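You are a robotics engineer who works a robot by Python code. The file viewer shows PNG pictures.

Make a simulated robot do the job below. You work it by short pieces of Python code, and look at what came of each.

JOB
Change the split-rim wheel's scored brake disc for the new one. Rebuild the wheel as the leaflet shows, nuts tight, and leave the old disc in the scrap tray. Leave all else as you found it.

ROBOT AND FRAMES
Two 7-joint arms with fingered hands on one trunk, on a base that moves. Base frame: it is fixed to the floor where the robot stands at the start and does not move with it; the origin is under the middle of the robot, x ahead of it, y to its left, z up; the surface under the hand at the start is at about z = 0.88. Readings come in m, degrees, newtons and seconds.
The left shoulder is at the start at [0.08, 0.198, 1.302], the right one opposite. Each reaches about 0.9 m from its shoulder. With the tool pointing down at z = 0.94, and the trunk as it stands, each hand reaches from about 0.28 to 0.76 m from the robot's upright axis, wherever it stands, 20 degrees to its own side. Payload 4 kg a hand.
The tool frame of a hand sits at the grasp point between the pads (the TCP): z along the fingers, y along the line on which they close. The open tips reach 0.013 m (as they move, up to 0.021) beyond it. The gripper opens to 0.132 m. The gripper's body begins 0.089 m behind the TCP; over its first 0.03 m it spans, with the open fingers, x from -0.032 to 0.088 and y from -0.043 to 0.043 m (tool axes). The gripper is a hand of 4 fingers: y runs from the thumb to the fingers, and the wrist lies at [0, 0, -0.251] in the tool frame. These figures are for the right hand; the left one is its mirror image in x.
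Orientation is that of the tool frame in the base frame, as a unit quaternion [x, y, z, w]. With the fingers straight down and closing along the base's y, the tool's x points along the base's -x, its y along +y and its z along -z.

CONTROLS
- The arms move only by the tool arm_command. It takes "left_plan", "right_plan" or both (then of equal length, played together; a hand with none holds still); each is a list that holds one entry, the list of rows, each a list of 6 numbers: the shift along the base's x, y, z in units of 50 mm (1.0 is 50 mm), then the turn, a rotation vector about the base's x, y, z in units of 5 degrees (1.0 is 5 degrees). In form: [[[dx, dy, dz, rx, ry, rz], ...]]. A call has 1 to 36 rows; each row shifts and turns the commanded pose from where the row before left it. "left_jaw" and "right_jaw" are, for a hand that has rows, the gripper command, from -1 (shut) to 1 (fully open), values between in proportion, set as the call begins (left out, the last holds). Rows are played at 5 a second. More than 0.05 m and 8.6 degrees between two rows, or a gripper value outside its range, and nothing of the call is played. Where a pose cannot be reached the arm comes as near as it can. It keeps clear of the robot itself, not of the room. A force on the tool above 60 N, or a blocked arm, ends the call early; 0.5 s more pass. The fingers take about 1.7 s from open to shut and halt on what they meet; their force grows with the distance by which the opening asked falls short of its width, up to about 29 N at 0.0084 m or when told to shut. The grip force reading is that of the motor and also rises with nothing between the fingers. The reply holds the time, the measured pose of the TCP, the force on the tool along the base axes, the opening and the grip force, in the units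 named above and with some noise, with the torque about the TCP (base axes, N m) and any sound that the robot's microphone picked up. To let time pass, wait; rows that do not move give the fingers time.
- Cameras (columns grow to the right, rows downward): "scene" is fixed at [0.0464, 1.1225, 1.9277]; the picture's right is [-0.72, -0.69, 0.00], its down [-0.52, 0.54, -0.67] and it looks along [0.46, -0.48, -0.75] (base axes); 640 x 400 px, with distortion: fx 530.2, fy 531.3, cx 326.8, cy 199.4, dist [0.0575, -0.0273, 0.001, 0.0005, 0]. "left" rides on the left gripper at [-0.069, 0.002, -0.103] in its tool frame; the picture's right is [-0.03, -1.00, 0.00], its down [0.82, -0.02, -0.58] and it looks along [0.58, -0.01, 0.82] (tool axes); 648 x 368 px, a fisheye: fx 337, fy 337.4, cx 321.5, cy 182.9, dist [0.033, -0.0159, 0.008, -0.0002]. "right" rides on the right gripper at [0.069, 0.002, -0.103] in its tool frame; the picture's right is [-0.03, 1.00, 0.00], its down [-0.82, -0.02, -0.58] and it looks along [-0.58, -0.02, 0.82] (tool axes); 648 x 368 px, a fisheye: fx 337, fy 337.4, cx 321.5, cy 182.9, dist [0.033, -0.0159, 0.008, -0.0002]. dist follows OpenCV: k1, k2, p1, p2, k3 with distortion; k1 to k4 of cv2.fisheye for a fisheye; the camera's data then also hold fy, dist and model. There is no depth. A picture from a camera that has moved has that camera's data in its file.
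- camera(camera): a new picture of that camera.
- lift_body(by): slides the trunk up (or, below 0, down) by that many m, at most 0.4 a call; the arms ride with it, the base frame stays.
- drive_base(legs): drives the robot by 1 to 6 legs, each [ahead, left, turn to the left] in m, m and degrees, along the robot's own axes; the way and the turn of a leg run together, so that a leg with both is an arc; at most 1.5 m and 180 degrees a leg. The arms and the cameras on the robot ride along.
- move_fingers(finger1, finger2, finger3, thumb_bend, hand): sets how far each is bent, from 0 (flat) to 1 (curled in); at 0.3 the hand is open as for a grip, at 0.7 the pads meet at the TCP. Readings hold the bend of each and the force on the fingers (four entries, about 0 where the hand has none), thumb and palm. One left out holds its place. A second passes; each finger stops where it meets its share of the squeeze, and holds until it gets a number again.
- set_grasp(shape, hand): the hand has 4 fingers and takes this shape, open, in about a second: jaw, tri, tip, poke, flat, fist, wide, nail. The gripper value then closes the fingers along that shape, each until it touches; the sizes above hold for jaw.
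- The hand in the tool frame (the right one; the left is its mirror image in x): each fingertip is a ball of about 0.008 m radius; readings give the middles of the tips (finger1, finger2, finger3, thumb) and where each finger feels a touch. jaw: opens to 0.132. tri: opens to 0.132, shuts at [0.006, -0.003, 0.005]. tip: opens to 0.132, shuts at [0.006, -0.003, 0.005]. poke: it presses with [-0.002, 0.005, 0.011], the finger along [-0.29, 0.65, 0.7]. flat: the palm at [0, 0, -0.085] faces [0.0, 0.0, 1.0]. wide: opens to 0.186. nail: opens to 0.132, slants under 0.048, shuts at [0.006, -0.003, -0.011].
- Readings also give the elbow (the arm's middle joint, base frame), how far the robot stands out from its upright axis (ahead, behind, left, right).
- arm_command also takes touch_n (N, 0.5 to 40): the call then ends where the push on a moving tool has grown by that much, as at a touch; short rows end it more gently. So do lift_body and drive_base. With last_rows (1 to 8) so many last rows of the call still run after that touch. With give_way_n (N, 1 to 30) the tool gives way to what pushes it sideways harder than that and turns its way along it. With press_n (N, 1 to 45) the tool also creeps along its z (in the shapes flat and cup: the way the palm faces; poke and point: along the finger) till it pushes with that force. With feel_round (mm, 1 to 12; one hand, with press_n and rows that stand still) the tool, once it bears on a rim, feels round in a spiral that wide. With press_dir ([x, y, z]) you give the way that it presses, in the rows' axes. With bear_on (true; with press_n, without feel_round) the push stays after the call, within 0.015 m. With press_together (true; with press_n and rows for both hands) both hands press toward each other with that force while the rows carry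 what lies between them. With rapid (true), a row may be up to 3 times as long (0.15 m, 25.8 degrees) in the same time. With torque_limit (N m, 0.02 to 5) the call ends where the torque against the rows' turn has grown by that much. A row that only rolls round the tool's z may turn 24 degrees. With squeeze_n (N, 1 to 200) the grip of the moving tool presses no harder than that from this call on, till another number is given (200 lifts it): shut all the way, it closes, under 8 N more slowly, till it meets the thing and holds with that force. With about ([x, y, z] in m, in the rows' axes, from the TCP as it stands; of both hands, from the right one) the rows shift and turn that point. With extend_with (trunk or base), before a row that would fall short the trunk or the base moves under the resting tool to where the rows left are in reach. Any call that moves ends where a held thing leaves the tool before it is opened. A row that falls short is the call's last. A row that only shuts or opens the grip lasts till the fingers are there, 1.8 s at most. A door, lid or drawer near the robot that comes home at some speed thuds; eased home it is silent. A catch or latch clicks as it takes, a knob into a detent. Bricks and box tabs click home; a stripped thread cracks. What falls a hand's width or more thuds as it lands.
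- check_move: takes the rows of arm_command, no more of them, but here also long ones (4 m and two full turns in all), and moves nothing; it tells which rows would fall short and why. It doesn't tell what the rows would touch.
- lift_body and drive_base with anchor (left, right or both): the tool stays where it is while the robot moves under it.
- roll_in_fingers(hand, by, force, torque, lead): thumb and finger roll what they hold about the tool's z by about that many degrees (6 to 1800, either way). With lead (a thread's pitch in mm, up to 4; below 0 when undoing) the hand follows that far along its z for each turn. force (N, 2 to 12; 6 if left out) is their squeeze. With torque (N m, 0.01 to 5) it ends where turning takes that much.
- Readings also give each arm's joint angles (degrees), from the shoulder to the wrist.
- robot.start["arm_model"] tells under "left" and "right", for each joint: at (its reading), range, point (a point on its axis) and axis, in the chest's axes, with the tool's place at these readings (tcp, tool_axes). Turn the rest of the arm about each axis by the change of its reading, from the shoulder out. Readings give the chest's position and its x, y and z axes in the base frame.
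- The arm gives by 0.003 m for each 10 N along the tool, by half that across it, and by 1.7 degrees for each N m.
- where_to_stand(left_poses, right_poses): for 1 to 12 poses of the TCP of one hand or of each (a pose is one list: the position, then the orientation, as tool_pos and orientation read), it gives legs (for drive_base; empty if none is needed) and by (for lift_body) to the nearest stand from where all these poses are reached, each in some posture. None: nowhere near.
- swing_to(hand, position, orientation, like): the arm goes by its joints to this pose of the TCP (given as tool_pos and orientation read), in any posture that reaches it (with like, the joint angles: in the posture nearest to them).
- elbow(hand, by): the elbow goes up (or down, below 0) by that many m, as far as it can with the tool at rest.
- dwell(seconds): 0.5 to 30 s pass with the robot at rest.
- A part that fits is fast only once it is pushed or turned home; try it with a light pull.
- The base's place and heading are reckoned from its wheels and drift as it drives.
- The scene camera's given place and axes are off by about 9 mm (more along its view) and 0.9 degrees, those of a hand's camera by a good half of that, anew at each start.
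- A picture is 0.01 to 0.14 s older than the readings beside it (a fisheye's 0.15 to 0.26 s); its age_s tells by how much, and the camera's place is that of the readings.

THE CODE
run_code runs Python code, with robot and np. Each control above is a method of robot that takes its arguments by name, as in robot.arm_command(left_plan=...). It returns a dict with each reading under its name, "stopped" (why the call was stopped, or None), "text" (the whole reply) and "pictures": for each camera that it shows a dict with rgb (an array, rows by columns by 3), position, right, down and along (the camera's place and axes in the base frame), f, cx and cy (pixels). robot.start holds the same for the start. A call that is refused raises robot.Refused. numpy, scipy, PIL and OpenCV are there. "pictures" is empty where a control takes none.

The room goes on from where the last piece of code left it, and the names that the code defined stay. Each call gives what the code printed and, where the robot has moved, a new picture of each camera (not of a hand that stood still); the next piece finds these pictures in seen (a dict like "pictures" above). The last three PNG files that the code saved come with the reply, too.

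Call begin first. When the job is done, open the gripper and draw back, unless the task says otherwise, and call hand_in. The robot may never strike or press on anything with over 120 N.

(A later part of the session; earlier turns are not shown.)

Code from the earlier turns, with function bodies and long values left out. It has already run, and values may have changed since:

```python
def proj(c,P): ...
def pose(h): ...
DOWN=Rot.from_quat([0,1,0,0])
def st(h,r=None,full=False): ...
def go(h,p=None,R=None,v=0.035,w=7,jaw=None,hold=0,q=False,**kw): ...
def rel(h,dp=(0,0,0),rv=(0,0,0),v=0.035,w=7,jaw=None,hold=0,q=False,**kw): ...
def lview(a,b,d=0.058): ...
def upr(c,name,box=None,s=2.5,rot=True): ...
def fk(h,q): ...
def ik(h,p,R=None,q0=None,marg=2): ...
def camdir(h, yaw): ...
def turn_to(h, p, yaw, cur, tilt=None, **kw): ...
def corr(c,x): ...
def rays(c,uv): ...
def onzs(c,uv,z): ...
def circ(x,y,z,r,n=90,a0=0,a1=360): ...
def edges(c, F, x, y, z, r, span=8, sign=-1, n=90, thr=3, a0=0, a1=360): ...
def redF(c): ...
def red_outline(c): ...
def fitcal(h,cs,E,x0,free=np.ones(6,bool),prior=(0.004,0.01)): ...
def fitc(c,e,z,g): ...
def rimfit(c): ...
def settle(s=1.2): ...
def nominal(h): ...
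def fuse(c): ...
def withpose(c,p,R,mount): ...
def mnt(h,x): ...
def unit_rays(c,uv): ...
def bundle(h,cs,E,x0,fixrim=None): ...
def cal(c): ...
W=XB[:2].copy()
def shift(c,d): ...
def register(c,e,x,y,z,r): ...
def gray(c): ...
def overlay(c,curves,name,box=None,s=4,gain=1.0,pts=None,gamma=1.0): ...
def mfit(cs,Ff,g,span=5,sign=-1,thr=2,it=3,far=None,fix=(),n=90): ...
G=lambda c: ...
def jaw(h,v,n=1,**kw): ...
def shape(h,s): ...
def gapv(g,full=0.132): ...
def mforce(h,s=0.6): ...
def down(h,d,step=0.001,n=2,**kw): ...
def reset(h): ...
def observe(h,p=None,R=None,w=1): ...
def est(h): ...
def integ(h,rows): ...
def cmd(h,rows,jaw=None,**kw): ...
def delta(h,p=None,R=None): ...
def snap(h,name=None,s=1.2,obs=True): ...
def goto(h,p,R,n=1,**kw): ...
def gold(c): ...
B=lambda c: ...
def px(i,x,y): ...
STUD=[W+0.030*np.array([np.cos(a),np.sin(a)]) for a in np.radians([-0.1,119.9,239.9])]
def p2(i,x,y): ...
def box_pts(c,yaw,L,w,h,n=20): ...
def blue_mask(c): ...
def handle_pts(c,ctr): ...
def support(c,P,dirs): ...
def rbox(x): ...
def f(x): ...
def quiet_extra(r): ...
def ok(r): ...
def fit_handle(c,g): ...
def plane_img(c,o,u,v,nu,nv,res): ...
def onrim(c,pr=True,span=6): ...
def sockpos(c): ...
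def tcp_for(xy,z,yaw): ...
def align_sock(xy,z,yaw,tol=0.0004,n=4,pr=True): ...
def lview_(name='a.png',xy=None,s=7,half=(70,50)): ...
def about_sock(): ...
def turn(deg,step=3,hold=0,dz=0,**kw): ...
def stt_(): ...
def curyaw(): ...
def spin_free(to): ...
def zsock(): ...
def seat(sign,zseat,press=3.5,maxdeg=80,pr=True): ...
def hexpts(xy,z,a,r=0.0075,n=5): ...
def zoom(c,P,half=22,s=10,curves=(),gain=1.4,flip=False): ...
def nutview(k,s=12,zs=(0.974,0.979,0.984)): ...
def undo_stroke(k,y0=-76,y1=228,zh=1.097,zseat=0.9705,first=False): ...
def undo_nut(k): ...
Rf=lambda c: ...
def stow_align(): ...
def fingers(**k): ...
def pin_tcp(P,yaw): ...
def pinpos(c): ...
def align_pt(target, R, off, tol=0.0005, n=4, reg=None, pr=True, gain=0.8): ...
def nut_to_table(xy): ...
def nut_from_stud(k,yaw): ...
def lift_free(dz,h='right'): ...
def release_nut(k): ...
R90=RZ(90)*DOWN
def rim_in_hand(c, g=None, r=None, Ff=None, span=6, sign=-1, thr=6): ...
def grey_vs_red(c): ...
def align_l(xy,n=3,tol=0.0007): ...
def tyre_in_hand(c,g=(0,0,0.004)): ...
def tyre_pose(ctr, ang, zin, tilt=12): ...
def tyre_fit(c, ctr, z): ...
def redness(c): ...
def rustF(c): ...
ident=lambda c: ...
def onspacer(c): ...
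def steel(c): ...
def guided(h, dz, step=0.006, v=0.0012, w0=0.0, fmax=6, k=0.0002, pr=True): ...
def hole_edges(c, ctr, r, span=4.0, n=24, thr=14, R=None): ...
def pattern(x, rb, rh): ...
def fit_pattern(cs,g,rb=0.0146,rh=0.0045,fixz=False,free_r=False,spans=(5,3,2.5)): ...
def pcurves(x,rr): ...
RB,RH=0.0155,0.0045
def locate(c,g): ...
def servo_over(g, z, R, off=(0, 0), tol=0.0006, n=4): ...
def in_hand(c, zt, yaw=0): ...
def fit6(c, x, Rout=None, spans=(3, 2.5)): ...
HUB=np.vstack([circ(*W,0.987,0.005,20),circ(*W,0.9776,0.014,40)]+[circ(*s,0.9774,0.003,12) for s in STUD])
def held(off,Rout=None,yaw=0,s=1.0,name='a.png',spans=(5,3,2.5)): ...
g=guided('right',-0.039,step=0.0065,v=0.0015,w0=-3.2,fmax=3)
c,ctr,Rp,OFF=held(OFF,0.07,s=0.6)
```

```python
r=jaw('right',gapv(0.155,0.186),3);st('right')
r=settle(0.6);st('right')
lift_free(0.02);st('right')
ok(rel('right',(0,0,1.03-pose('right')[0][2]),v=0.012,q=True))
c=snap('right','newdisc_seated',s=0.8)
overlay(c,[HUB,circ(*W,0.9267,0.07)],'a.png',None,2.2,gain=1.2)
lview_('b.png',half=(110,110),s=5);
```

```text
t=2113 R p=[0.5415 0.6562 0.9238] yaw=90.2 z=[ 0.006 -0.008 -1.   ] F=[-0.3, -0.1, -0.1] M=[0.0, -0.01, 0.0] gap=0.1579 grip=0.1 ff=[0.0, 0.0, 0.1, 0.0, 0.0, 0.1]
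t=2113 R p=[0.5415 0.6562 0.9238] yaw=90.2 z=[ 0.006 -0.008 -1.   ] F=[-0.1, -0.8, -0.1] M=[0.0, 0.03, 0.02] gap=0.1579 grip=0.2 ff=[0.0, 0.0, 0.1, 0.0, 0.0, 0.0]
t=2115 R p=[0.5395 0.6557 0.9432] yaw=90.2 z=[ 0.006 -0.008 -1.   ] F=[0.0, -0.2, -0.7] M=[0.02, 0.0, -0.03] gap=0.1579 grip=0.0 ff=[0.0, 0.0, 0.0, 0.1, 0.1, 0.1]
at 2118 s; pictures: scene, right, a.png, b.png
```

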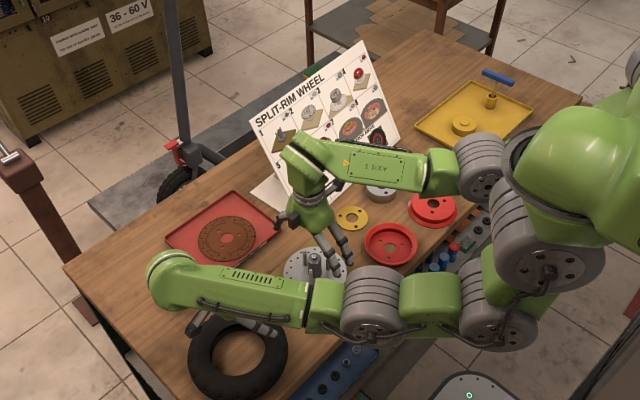

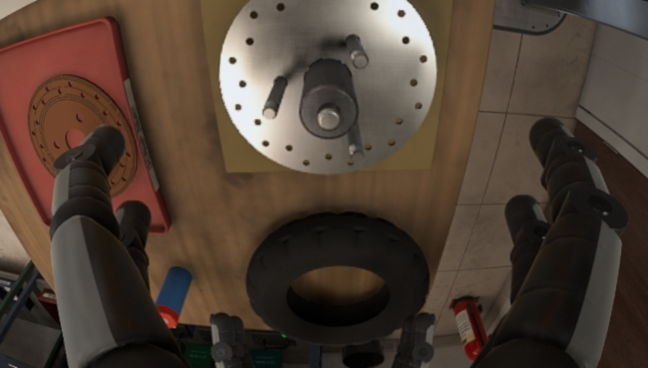

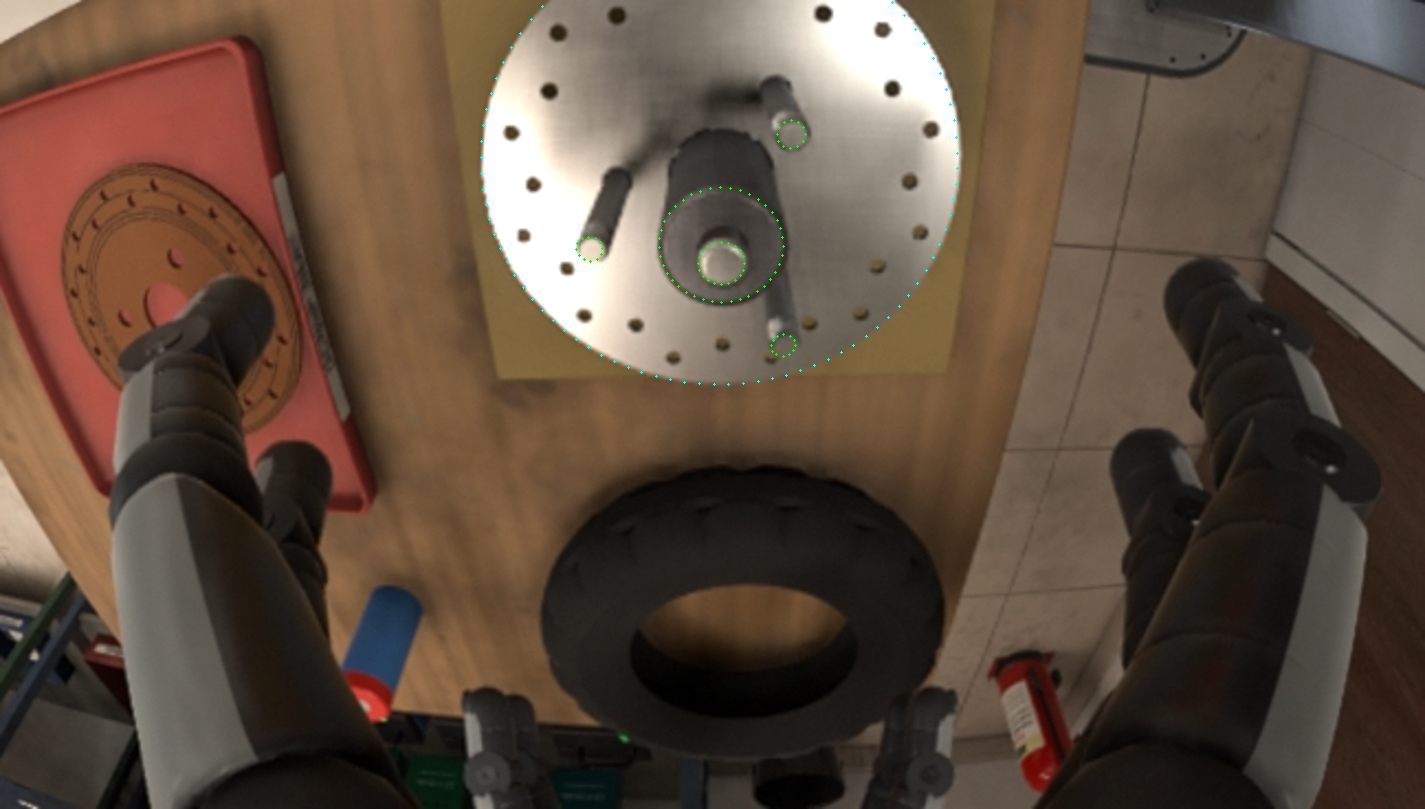

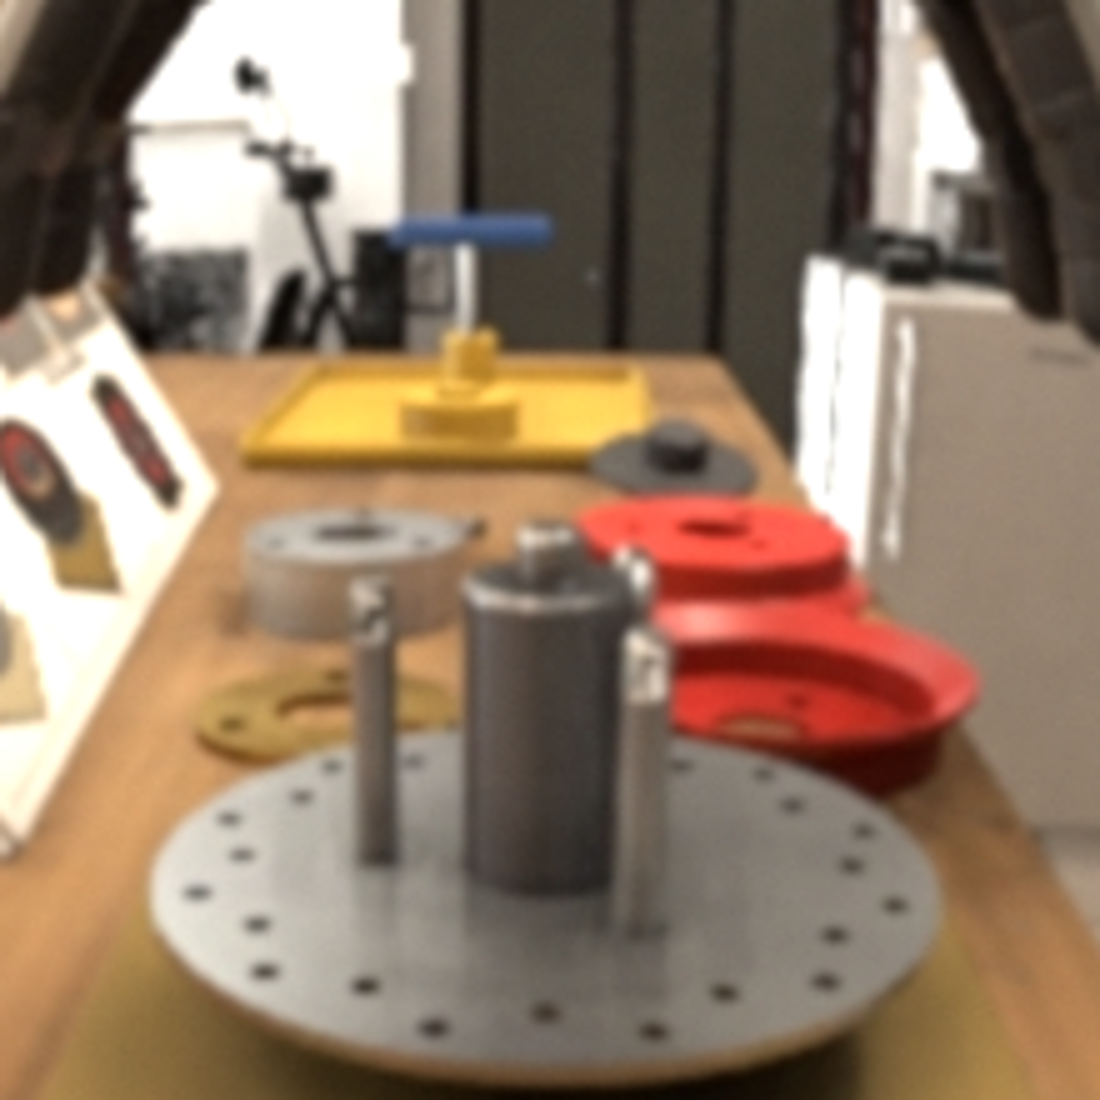

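```python
ok(go('right',[0.55,0.45,1.03],R90,q=True))
shape('right','jaw');jaw('right',gapv(0.092),2,squeeze_n=18)
ok(go('right',[0.58,0.36,1.02],DOWN,q=True))
ok(go('right',[0.610,0.3324,0.97],DOWN,v=0.02,q=True))
c,x,d=servo_over([0.610,0.3324,0.9099,30.2],0.935,DOWN)
overlay(c,pcurves(x,(RB,RH)),'a.png',None,2.2,gain=1.2);st('right')
```

```text
part [ 0.6106  0.3328  0.9099 30.2019] rel [ -0.03   0.51 -26.23] 0.056 103 tilt [-0.0015  0.0002]
t=2129 R p=[0.6101 0.3315 0.9361] yaw=-0.1 z=[-0.002  0.    -1.   ] F=[0.6, -0.6, -0.8] M=[0.02, -0.03, -0.03] gap=0.0895 grip=0.0 ff=[0.0, 0.1, 0.0, 0.1, 0.1, 0.1]
at 2129 s; pictures: scene, right, a.png
```

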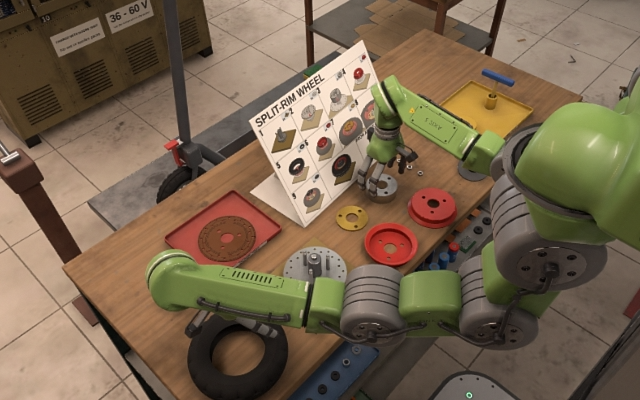

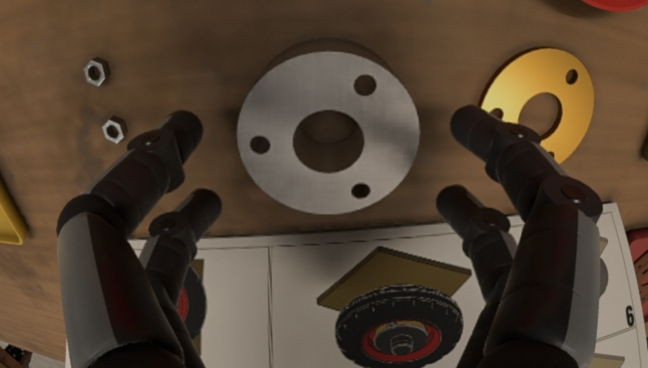

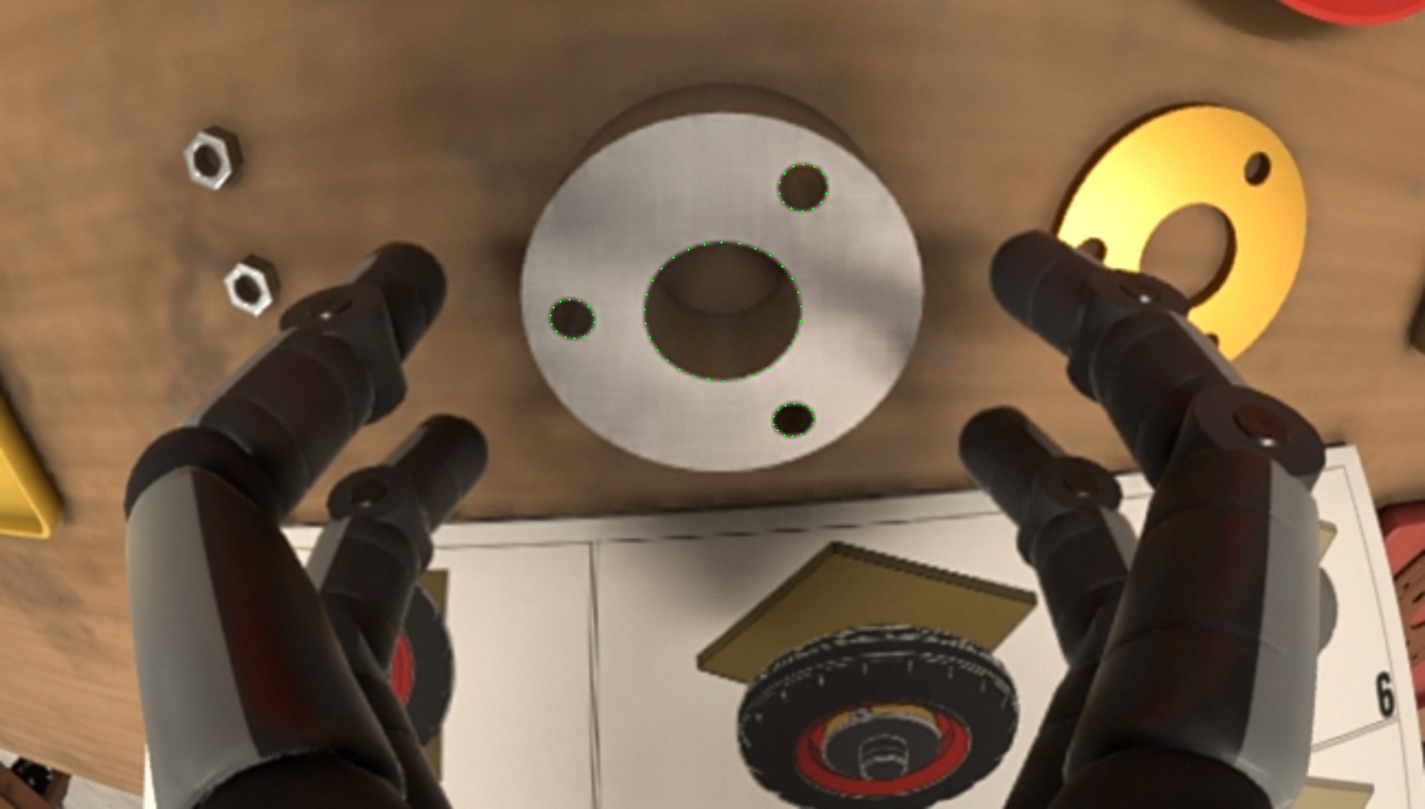

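```python
ok(rel('right',(0,0.0004,0.905-c['P'][2]),v=0.004,touch_n=3,q=True))
settle(0.5);r=jaw('right',-1,3,squeeze_n=18);r=settle(0.6);st('right');print(r.get('right_touch'))
ok(rel('right',(0,0,0.006),v=0.0015,q=True));ok(rel('right',(0,0,0.02),v=0.004,q=True))
c,ctr,Rp,OFF=held([0,0,-0.005],0.04,yaw=30.2)
st('right')
```

```text
t=2134 R p=[0.6103 0.333  0.9033] yaw=0.0 z=[-0.002 -0.002 -1.   ] F=[2.0, 1.1, -0.8] M=[-0.07, 0.0, 0.02] gap=0.0653 grip=18.2 ff=[15.9, 15.6, 15.2, 0.0, 15.0, 0.1]
[[0.0171, 0.0349, 0.0052], [-0.0172, 0.036, 0.0051], [-0.0165, -0.0374, 0.005], [0.016, -0.037, 0.0043]]
part [0.6105 0.333  0.9358] err mm [-69.94 319.73] rot [ 0.26  0.03 30.02] 0.069 217 off [-0.0004 -0.0005 -0.0063] F [ 0.2   0.26 -3.14]
t=2138 R p=[0.6097 0.3333 0.9295] yaw=-0.1 z=[-0.002  0.    -1.   ] F=[-0.3, 1.0, -4.1] M=[0.0, -0.02, -0.01] gap=0.0653 grip=18.4 ff=[15.7, 15.7, 15.3, 0.0, 15.2, 0.1]
at 2138 s; pictures: scene, right, a.png
```

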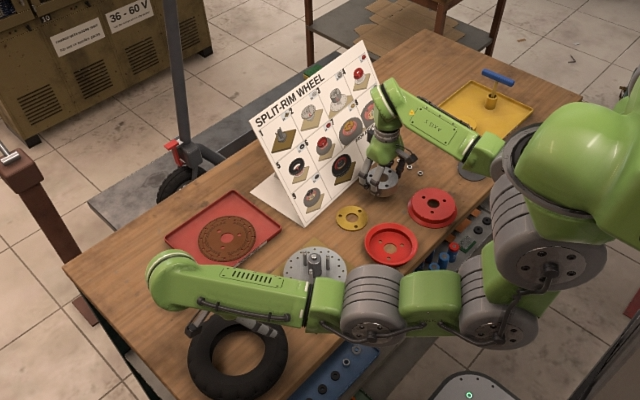

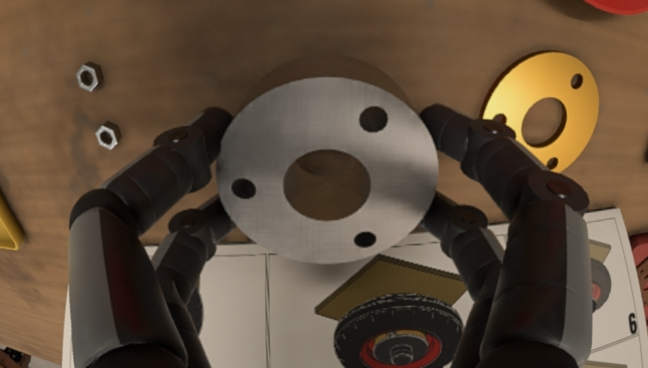

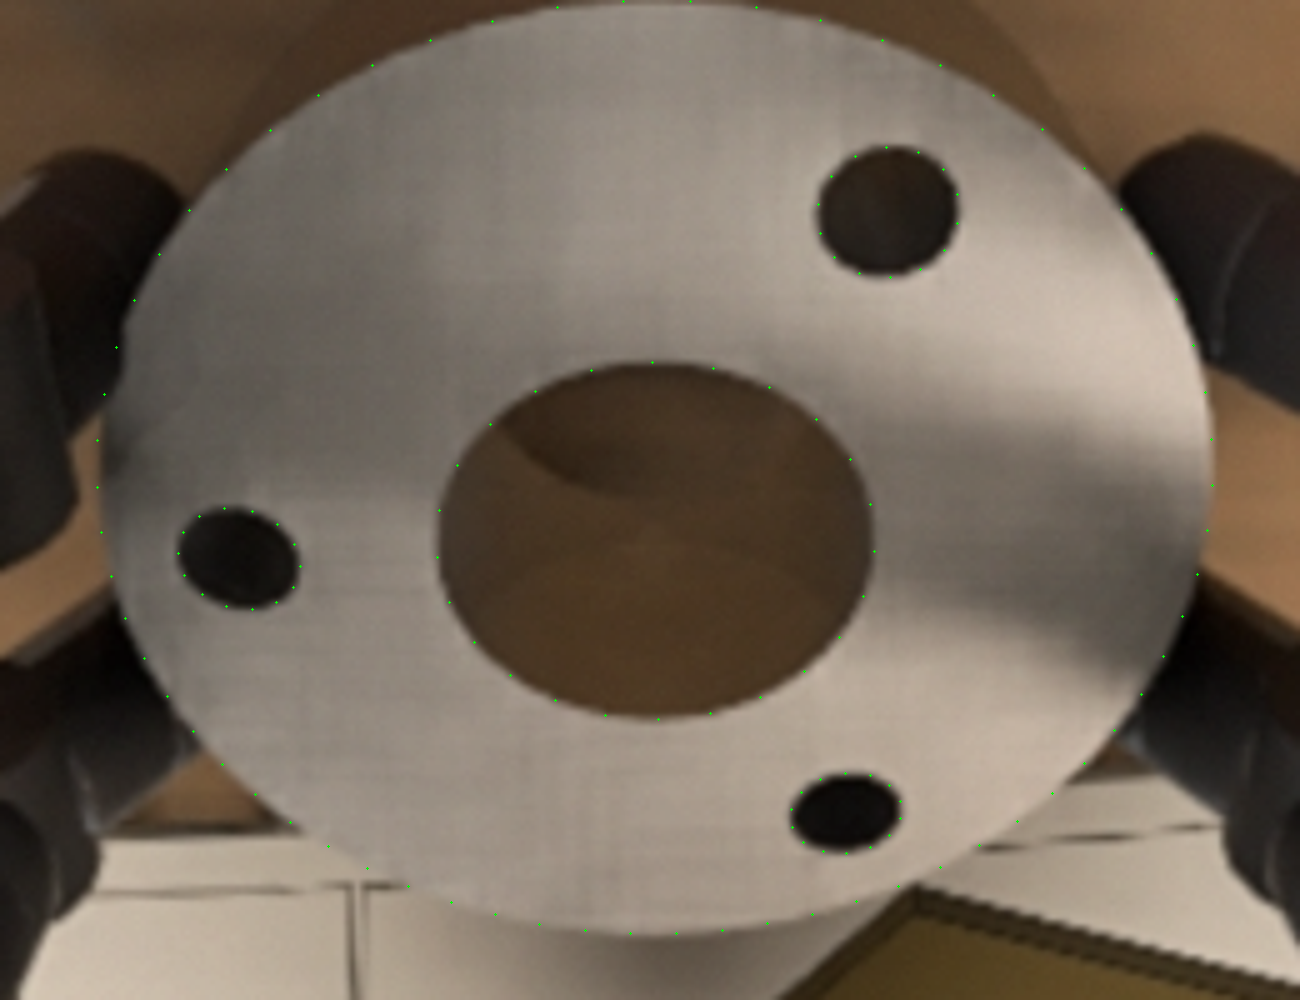

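```python
def over_hub(off,zs,R=R90,Rout=None,n=3,tol=0.0005,h=0.0,via=None):
    # bring the held part over the hub; zs: TCP heights to pass; aligns its underside (h below its top face) with the hub axis
    o=R.apply(off);tgt=W-o[:2]
    ok(go('right',[*tgt,zs[0]],R,v=0.025,q=True))
    ok(go('right',[*tgt,zs[1]],R,v=0.006,touch_n=2.5,q=True))
    for i in range(n):
        c,ctr,Rp,off=held(off,Rout)
        bot=ctr-Rp.apply([0,0,h/2]);e=W-bot[:2];rv=-np.degrees(Rp.as_rotvec())
        if (np.linalg.norm(e)<tol and np.abs(rv).max()<0.7) or i==n-1: break
        rv=np.where(np.abs(rv)>0.35,rv*0.8,0)
        ok(rel('right',[*(e*0.8),0],rv=rv,q=True))
    return c,ctr,Rp,off
ok(go('right',[0.58,0.36,1.03],DOWN,v=0.02,q=True))
ok(go('right',[0.55,0.47,1.03],R90,v=0.02,w=5,q=True))
c,ctr,Rp,OFF=over_hub(OFF,(1.03,1.006),Rout=0.04,h=0.03)
lview_('b.png',half=(110,110),s=5);
```

```text
part [0.5398 0.653  1.0112] err mm [ 0.72 -0.3 ] rot [ 0.07  0.1  -0.17] 0.077 213 off [-0.0004 -0.0005 -0.0062] F [ 0.01 -0.18 -3.06]
part [0.5398 0.6531 1.0112] err mm [ 0.74 -0.43] rot [ 0.07  0.07 -0.07] 0.063 212 off [-0.0005 -0.0005 -0.0062] F [ 0.07 -0.28 -3.32]
part [0.5409 0.6525 1.0119] err mm [-0.4   0.15] rot [ 0.05  0.05 -0.06] 0.07 212 off [-0.0005 -0.0005 -0.0062] F [ 0.09  0.18 -3.33]
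at 2152 s; pictures: scene, right, a.png, b.png
```

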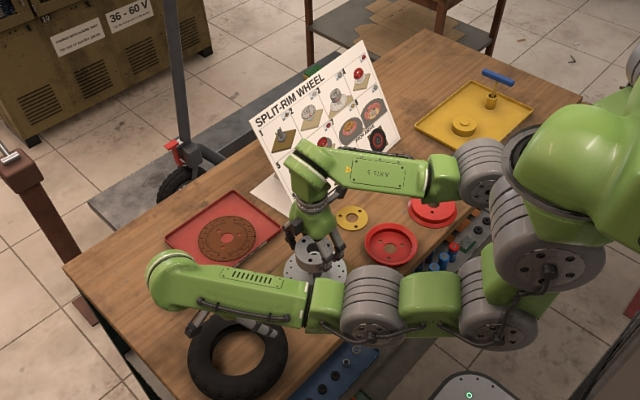

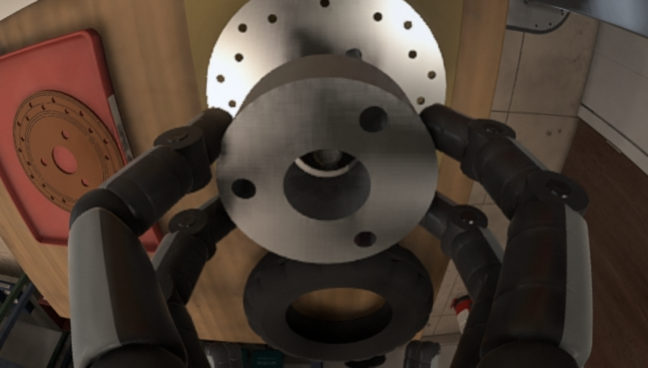

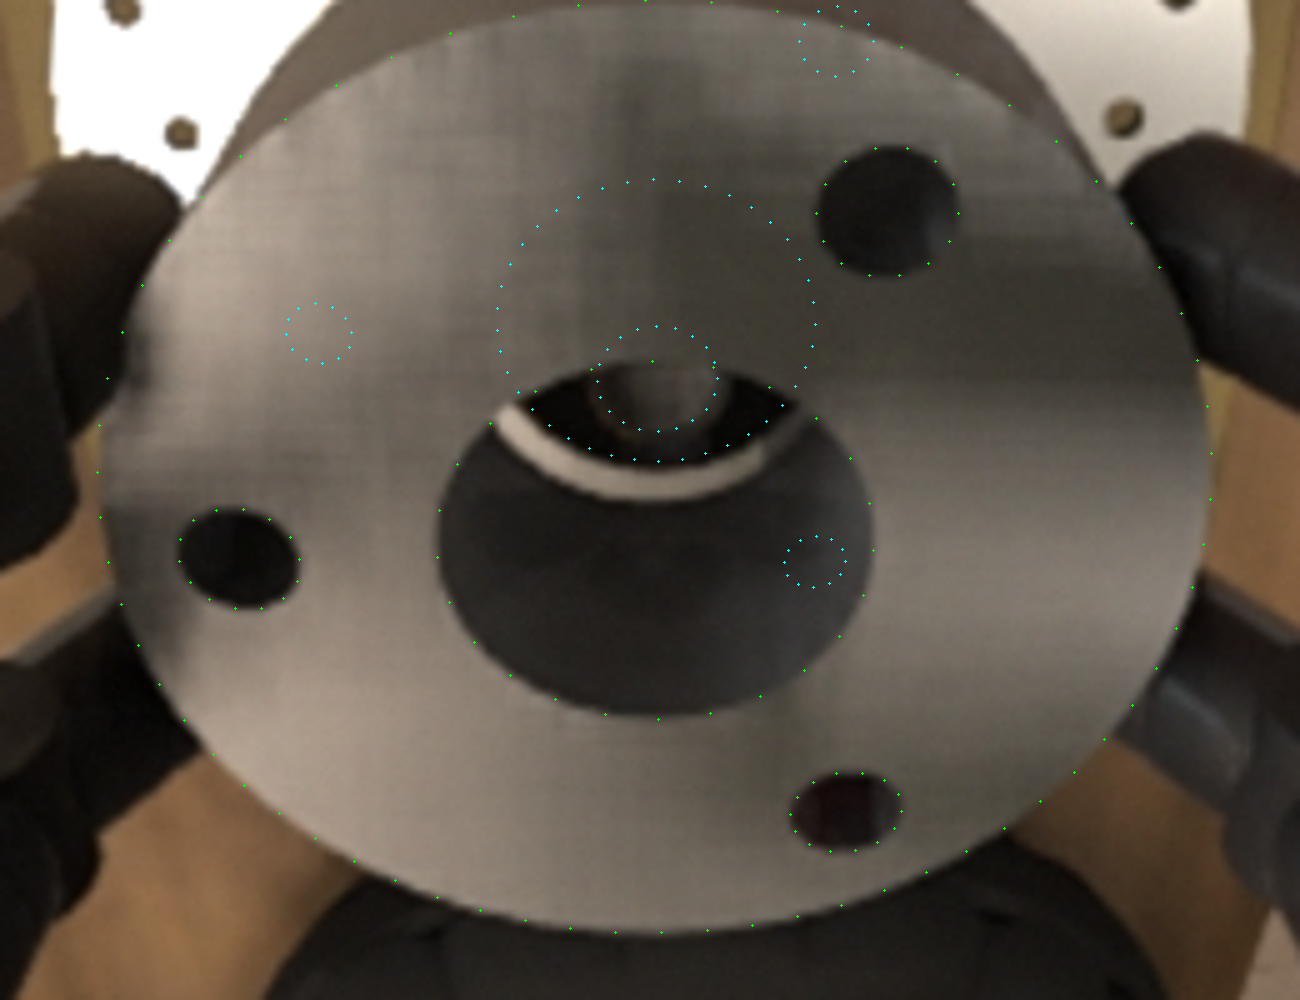

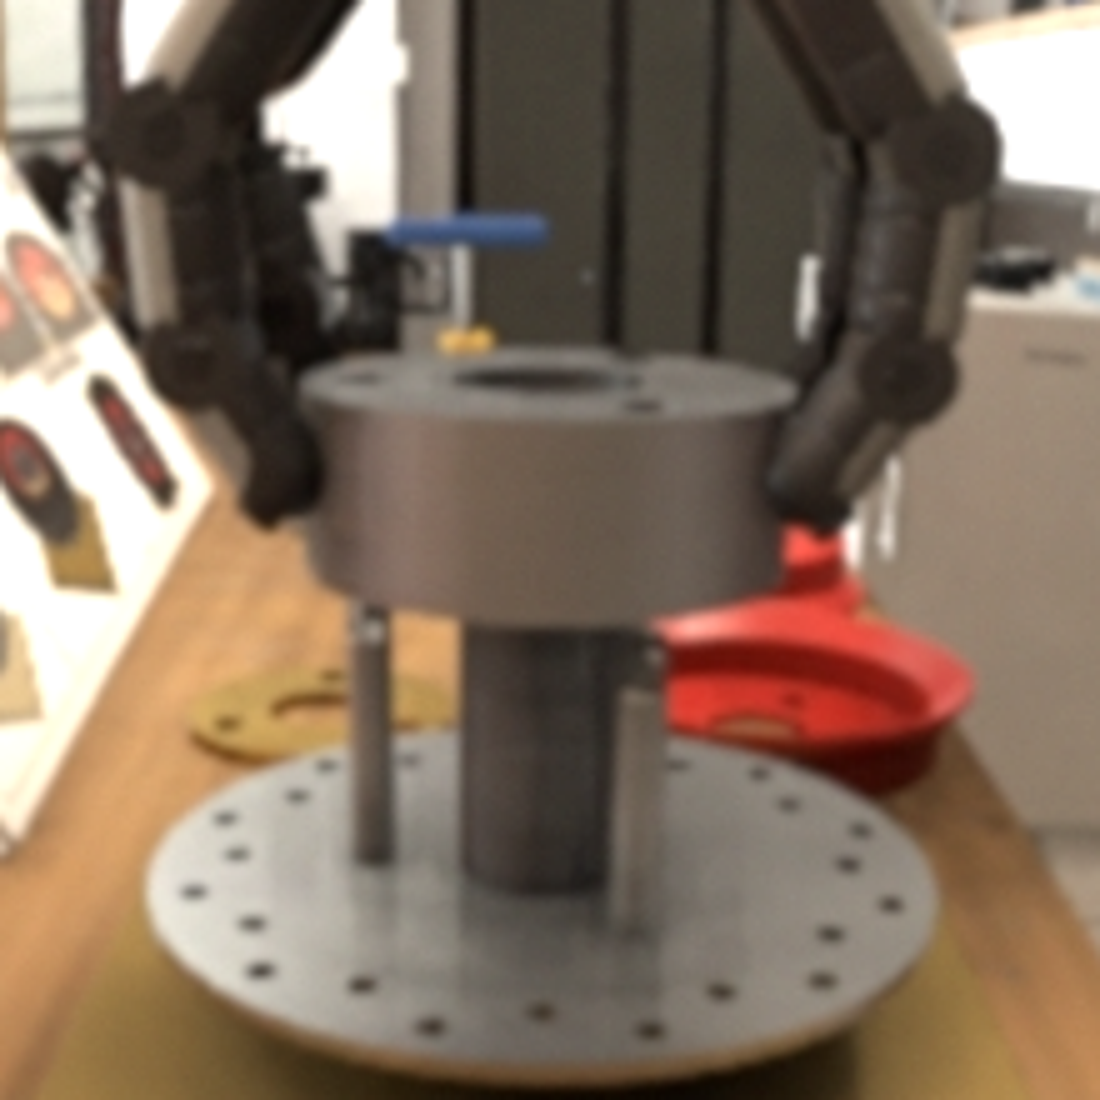

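```python
g=guided('right',-0.012,step=0.004,v=0.001,w0=-3.2,fmax=2.5)
if g: g=guided('right',-0.039,step=0.0065,v=0.0015,w0=-3.2,fmax=3)
print(g)
if g: r=down('right',0.010,0.0007,4)
c,ctr,Rp,OFF=held(OFF,0.04,s=0.6)
lview_('b.png',half=(110,110),s=5);
```

```text
z [0.5414, 0.6521, 1.0008] F [ 0.05  0.12 -3.29] M [0.02, 0.0, -0.01] [0.005, 0.0053, 0.0064, 0.0051]
  z [0.5398, 0.6521, 0.9981] F [-1.76  1.11 -3.35] M [0.04, 0.04, -0.01] [0.0051, 0.0054, 0.0052, 0.0051]
  z [0.5398, 0.6524, 0.9931] F [-0.02  0.51 -2.95] M [0.01, 0.0, 0.02] [0.0053, 0.0048, 0.0056, 0.0051]
  z [0.5396, 0.6517, 0.9875] F [ 0.07  0.64 -2.94] M [0.0, -0.01, 0.02] [0.0046, 0.0056, 0.005, 0.0053]
  z [0.5391, 0.6515, 0.9795] F [ 0.19  0.35 -3.04] M [-0.01, 0.02, -0.01] [0.0058, 0.0056, 0.0048, 0.0048]
  z [0.5396, 0.6514, 0.9741] F [-0.47  0.27 -3.12] M [-0.02, -0.03, -0.01] [0.0047, 0.0049, 0.0048, 0.0049]
  z [0.5407, 0.6508, 0.9669] F [-0.2   0.07 -3.36] M [-0.02, -0.03, -0.02] [0.0047, 0.005, 0.0052, 0.0048]
  z [0.5403, 0.6518, 0.9613] F [-0.15  0.62 -3.64] M [0.0, 0.0, -0.01] [0.006, 0.005, 0.0051, 0.0049]
  z [0.5386, 0.6522, 0.9532] F [ 0.2   0.95 -3.3 ] M [0.0, -0.02, 0.0] [0.0048, 0.0051, 0.0051, 0.004]
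True
   > stopped in row 10 (right hand): the force on the tool changed by as much as was asked; the commanded pose now lies on the row's line, as far along as the tool got
t=2174 R p=[0.5391 0.6518 0.9516] yaw=89.8 z=[ 0.     0.003 -1.   ] F=[-0.5, 0.4, -1.6] M=[0.02, 0.03, 0.03] gap=0.0648 grip=17.6 ff=[17.3, 18.0, 17.6, 0.0, 18.2, 0.1] STOP=stopped in row 10 (right hand): the force on the tool changed by as much as was asked; the commanded pose now lies on the row's line, as far along as the tool got
part [0.5404 0.6528 0.9574] err mm [ 0.13 -0.15] rot [-0.1   0.09  0.06] 0.086 155 off [-0.0006 -0.0003 -0.0062] F [-0.26  0.04 -2.15]
at 2174 s; pictures: scene, right, a.png, b.png
```

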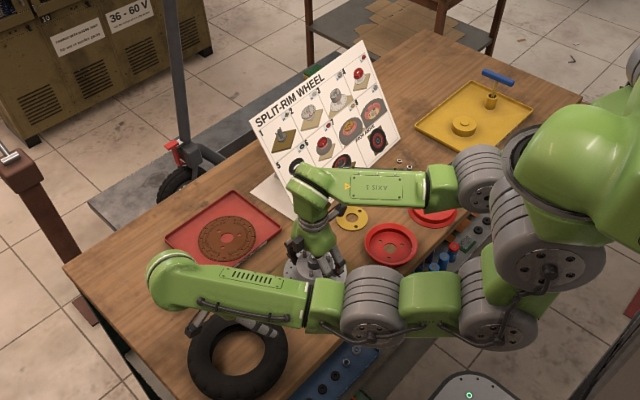

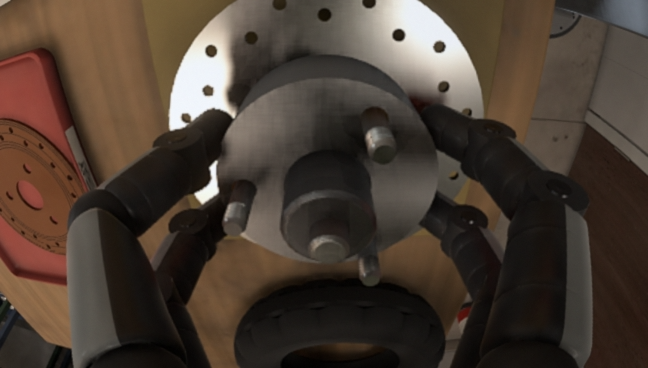

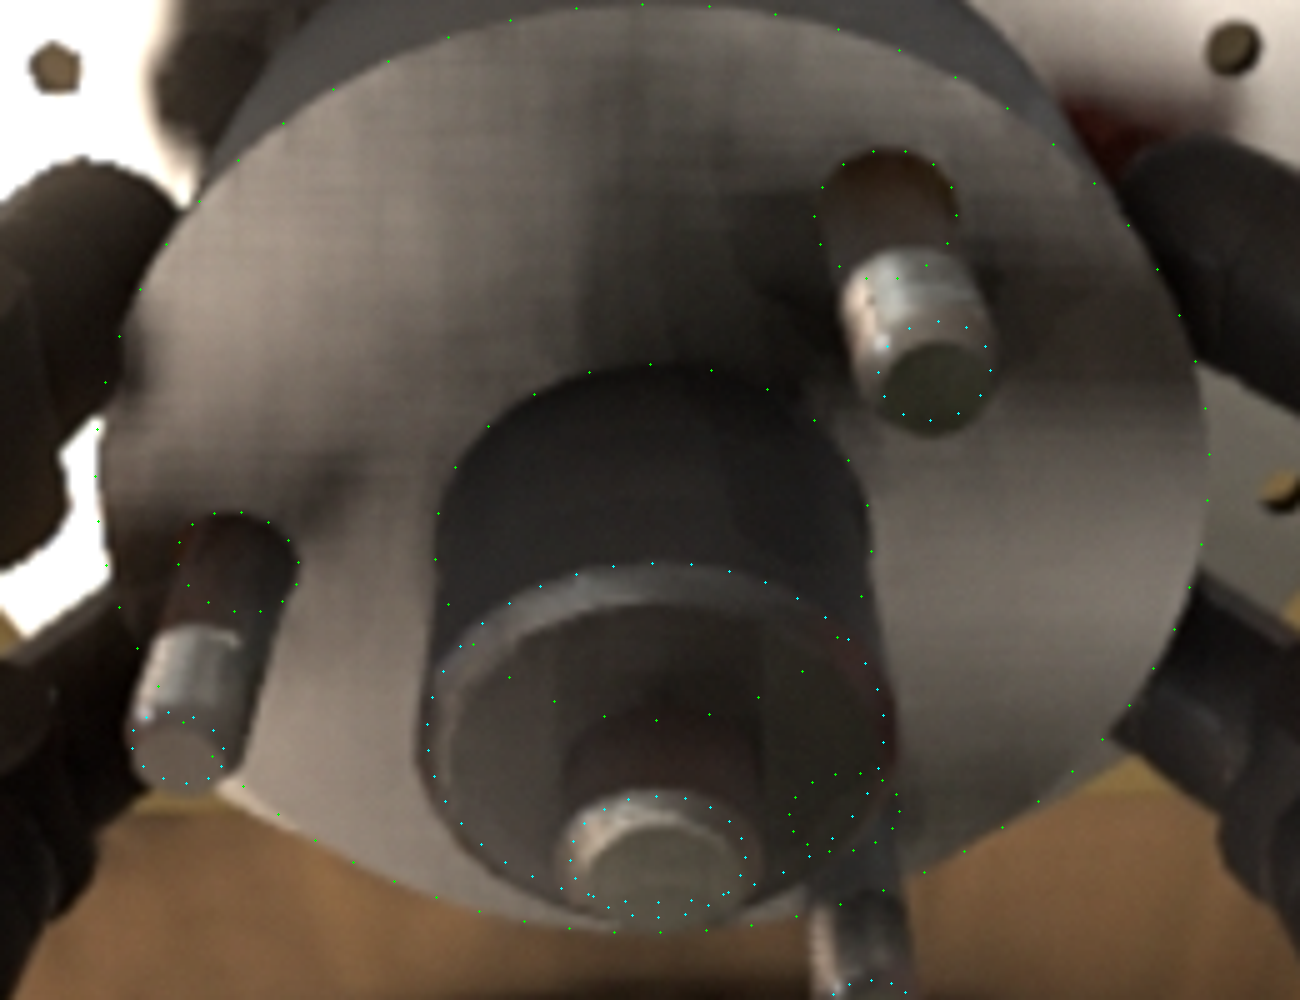

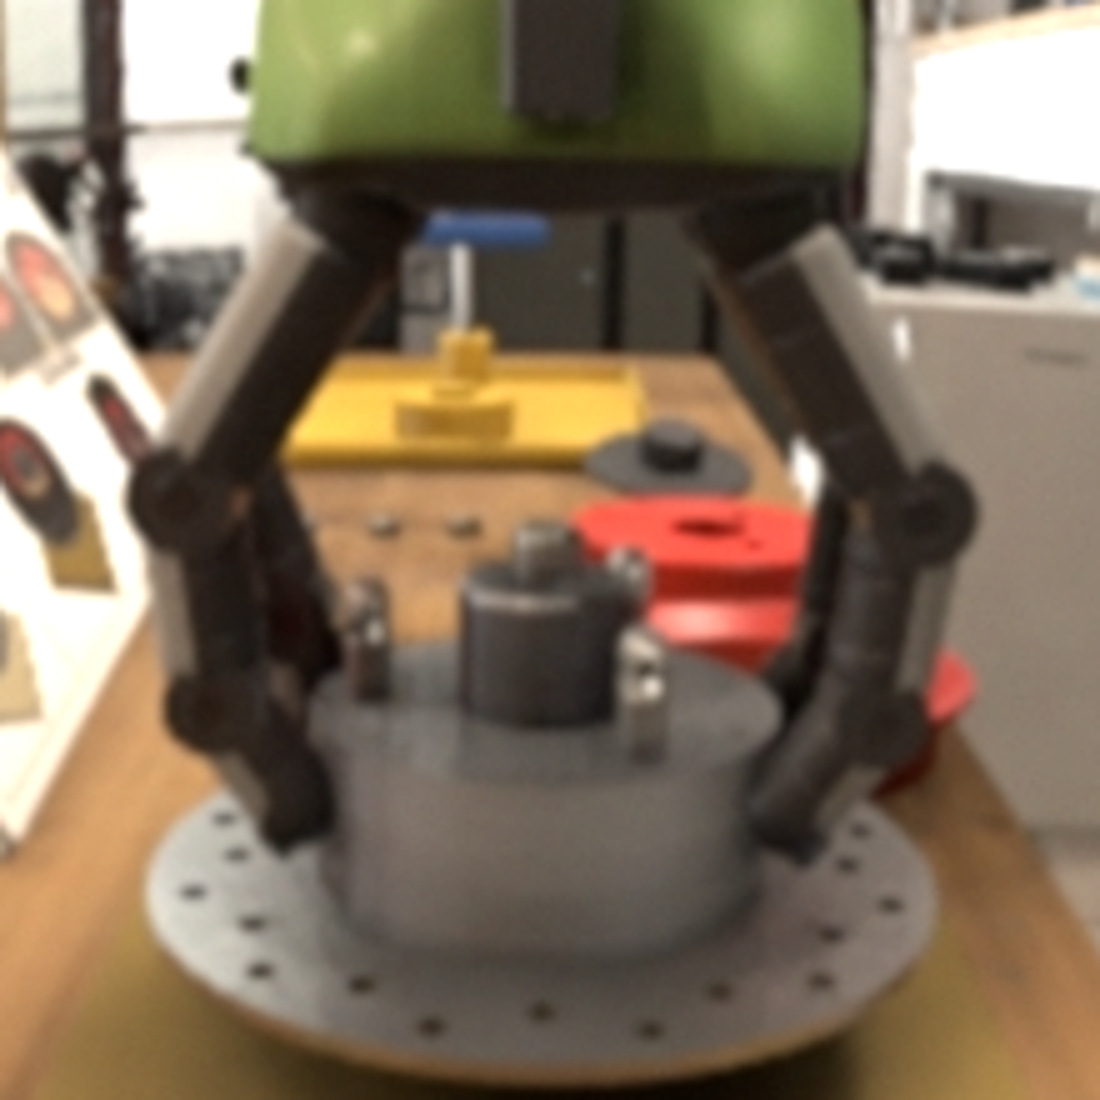

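```python
r=jaw('right',gapv(0.095),3);settle(0.5);st('right')
lift_free(0.02)
ok(rel('right',(0,0,1.03-pose('right')[0][2]),v=0.012,q=True))
jaw('right',gapv(0.122),1,squeeze_n=18)
ok(go('right',[0.50,0.40,1.02],R90,q=True))
ok(go('right',[0.4775,0.2914,0.97],R90,v=0.025,q=True))
c,x,d=servo_over([0.4775,0.2914,0.9032,0],0.932,R90)
overlay(c,pcurves(x,(RB,RH))+[circ(*x[:3],0.054)],'a.png',None,2.2,gain=1.2);st('right')
```

```text
t=2177 R p=[0.5389 0.6516 0.9516] yaw=89.8 z=[ 0.001  0.004 -1.   ] F=[0.3, -0.5, 0.0] M=[-0.01, 0.03, 0.04] gap=0.0944 grip=0.1 ff=[0.1, 0.0, 0.0, 0.0, 0.0, 0.1]
  part [ 0.4776  0.2913  0.9034 -0.0432] rel [ -0.62  -0.44 -28.9 ] 0.071 103 tilt [-0.0025 -0.0027]
  part [ 0.4771  0.2912  0.9025 -0.1754] rel [  0.89   0.09 -29.18] 0.074 103 tilt [-0.0038 -0.0038]
  part [ 0.478   0.2921  0.9027 -0.0899] rel [ -0.26   0.3  -29.46] 0.077 103 tilt [-0.0037 -0.0037]
t=2190 R p=[0.4783 0.2919 0.9325] yaw=90.3 z=[-0.004 -0.004 -1.   ] F=[0.4, -0.5, 0.1] M=[-0.02, 0.0, 0.0] gap=0.1212 grip=0.1 ff=[0.1, 0.0, 0.0, 0.0, 0.1, 0.0]
at 2190 s; pictures: scene, right, a.png
```

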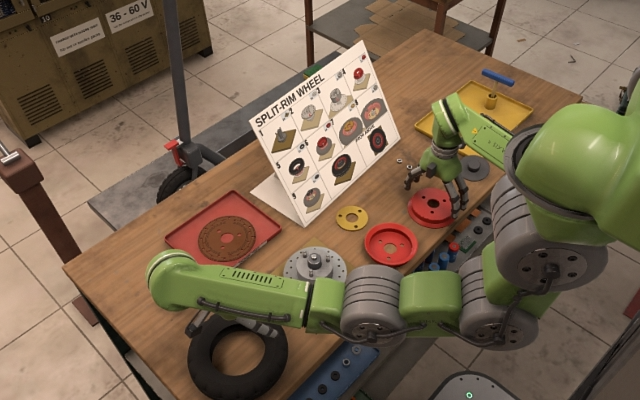

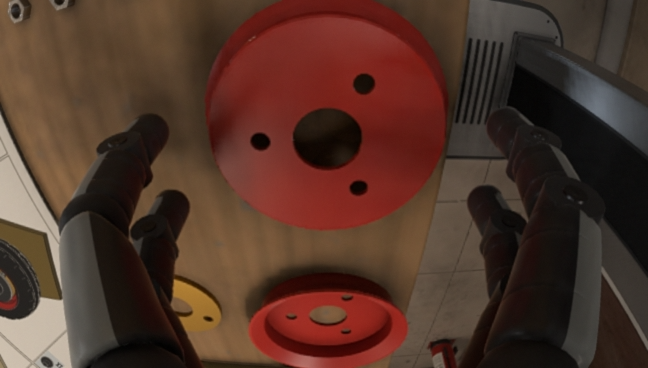

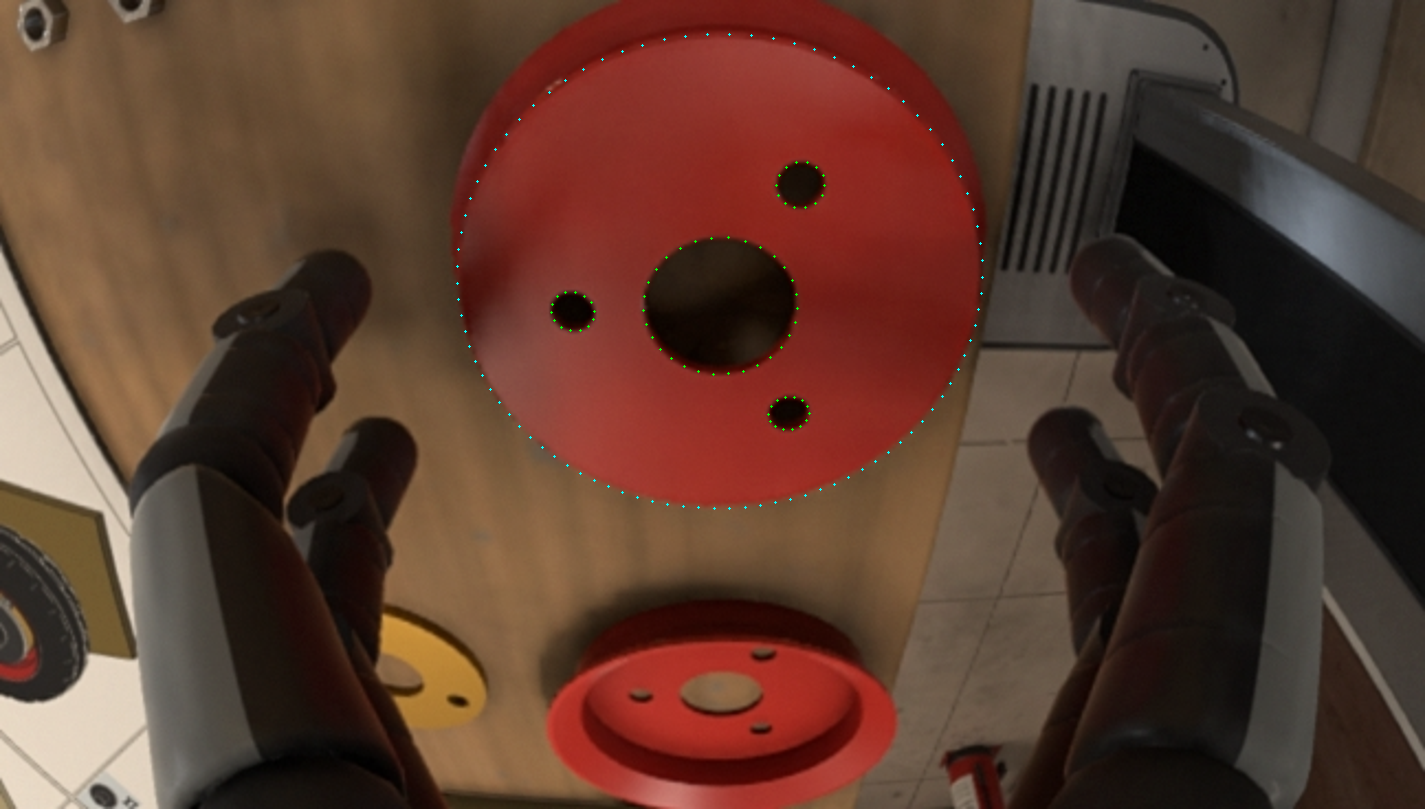

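```python
ok(rel('right',(-0.0002,0.0002,0.9035-c['P'][2]),v=0.004,touch_n=3,q=True))
settle(0.5);r=jaw('right',-1,3,squeeze_n=18);r=settle(0.6);st('right');print(r.get('right_touch'))
ok(rel('right',(0,0,0.006),v=0.0015,q=True));ok(rel('right',(0,0,0.02),v=0.004,q=True))
c,ctr,Rp,OFF=held([0,0,0.0],None,yaw=0)
st('right')
```

```text
t=2195 R p=[0.4756 0.2883 0.9027] yaw=90.3 z=[-0.001 -0.004 -1.   ] F=[-0.7, -0.3, 0.3] M=[-0.03, 0.02, 0.0] gap=0.0961 grip=18.5 ff=[16.0, 15.6, 15.7, 0.1, 15.1, 0.0]
[[0.0169, 0.0501, 0.0059], [-0.0164, 0.0512, 0.0054], [-0.0171, -0.0521, 0.0051], [0.0172, -0.0519, 0.0039]]
part [0.4785 0.2922 0.9291] err mm [ 61.99 360.51] rot [ 0.11  0.28 -0.11] 0.073 98 off [-0.0013 -0.0005 -0.    ] F [-0.2   0.32 -1.36]
t=2199 R p=[0.4779 0.2907 0.9288] yaw=90.3 z=[-0.004 -0.004 -1.   ] F=[0.2, 0.5, -2.3] M=[0.02, 0.0, -0.01] gap=0.0961 grip=18.4 ff=[16.0, 15.5, 15.8, 0.0, 15.1, 0.0]
at 2199 s; pictures: scene, right, a.png
```

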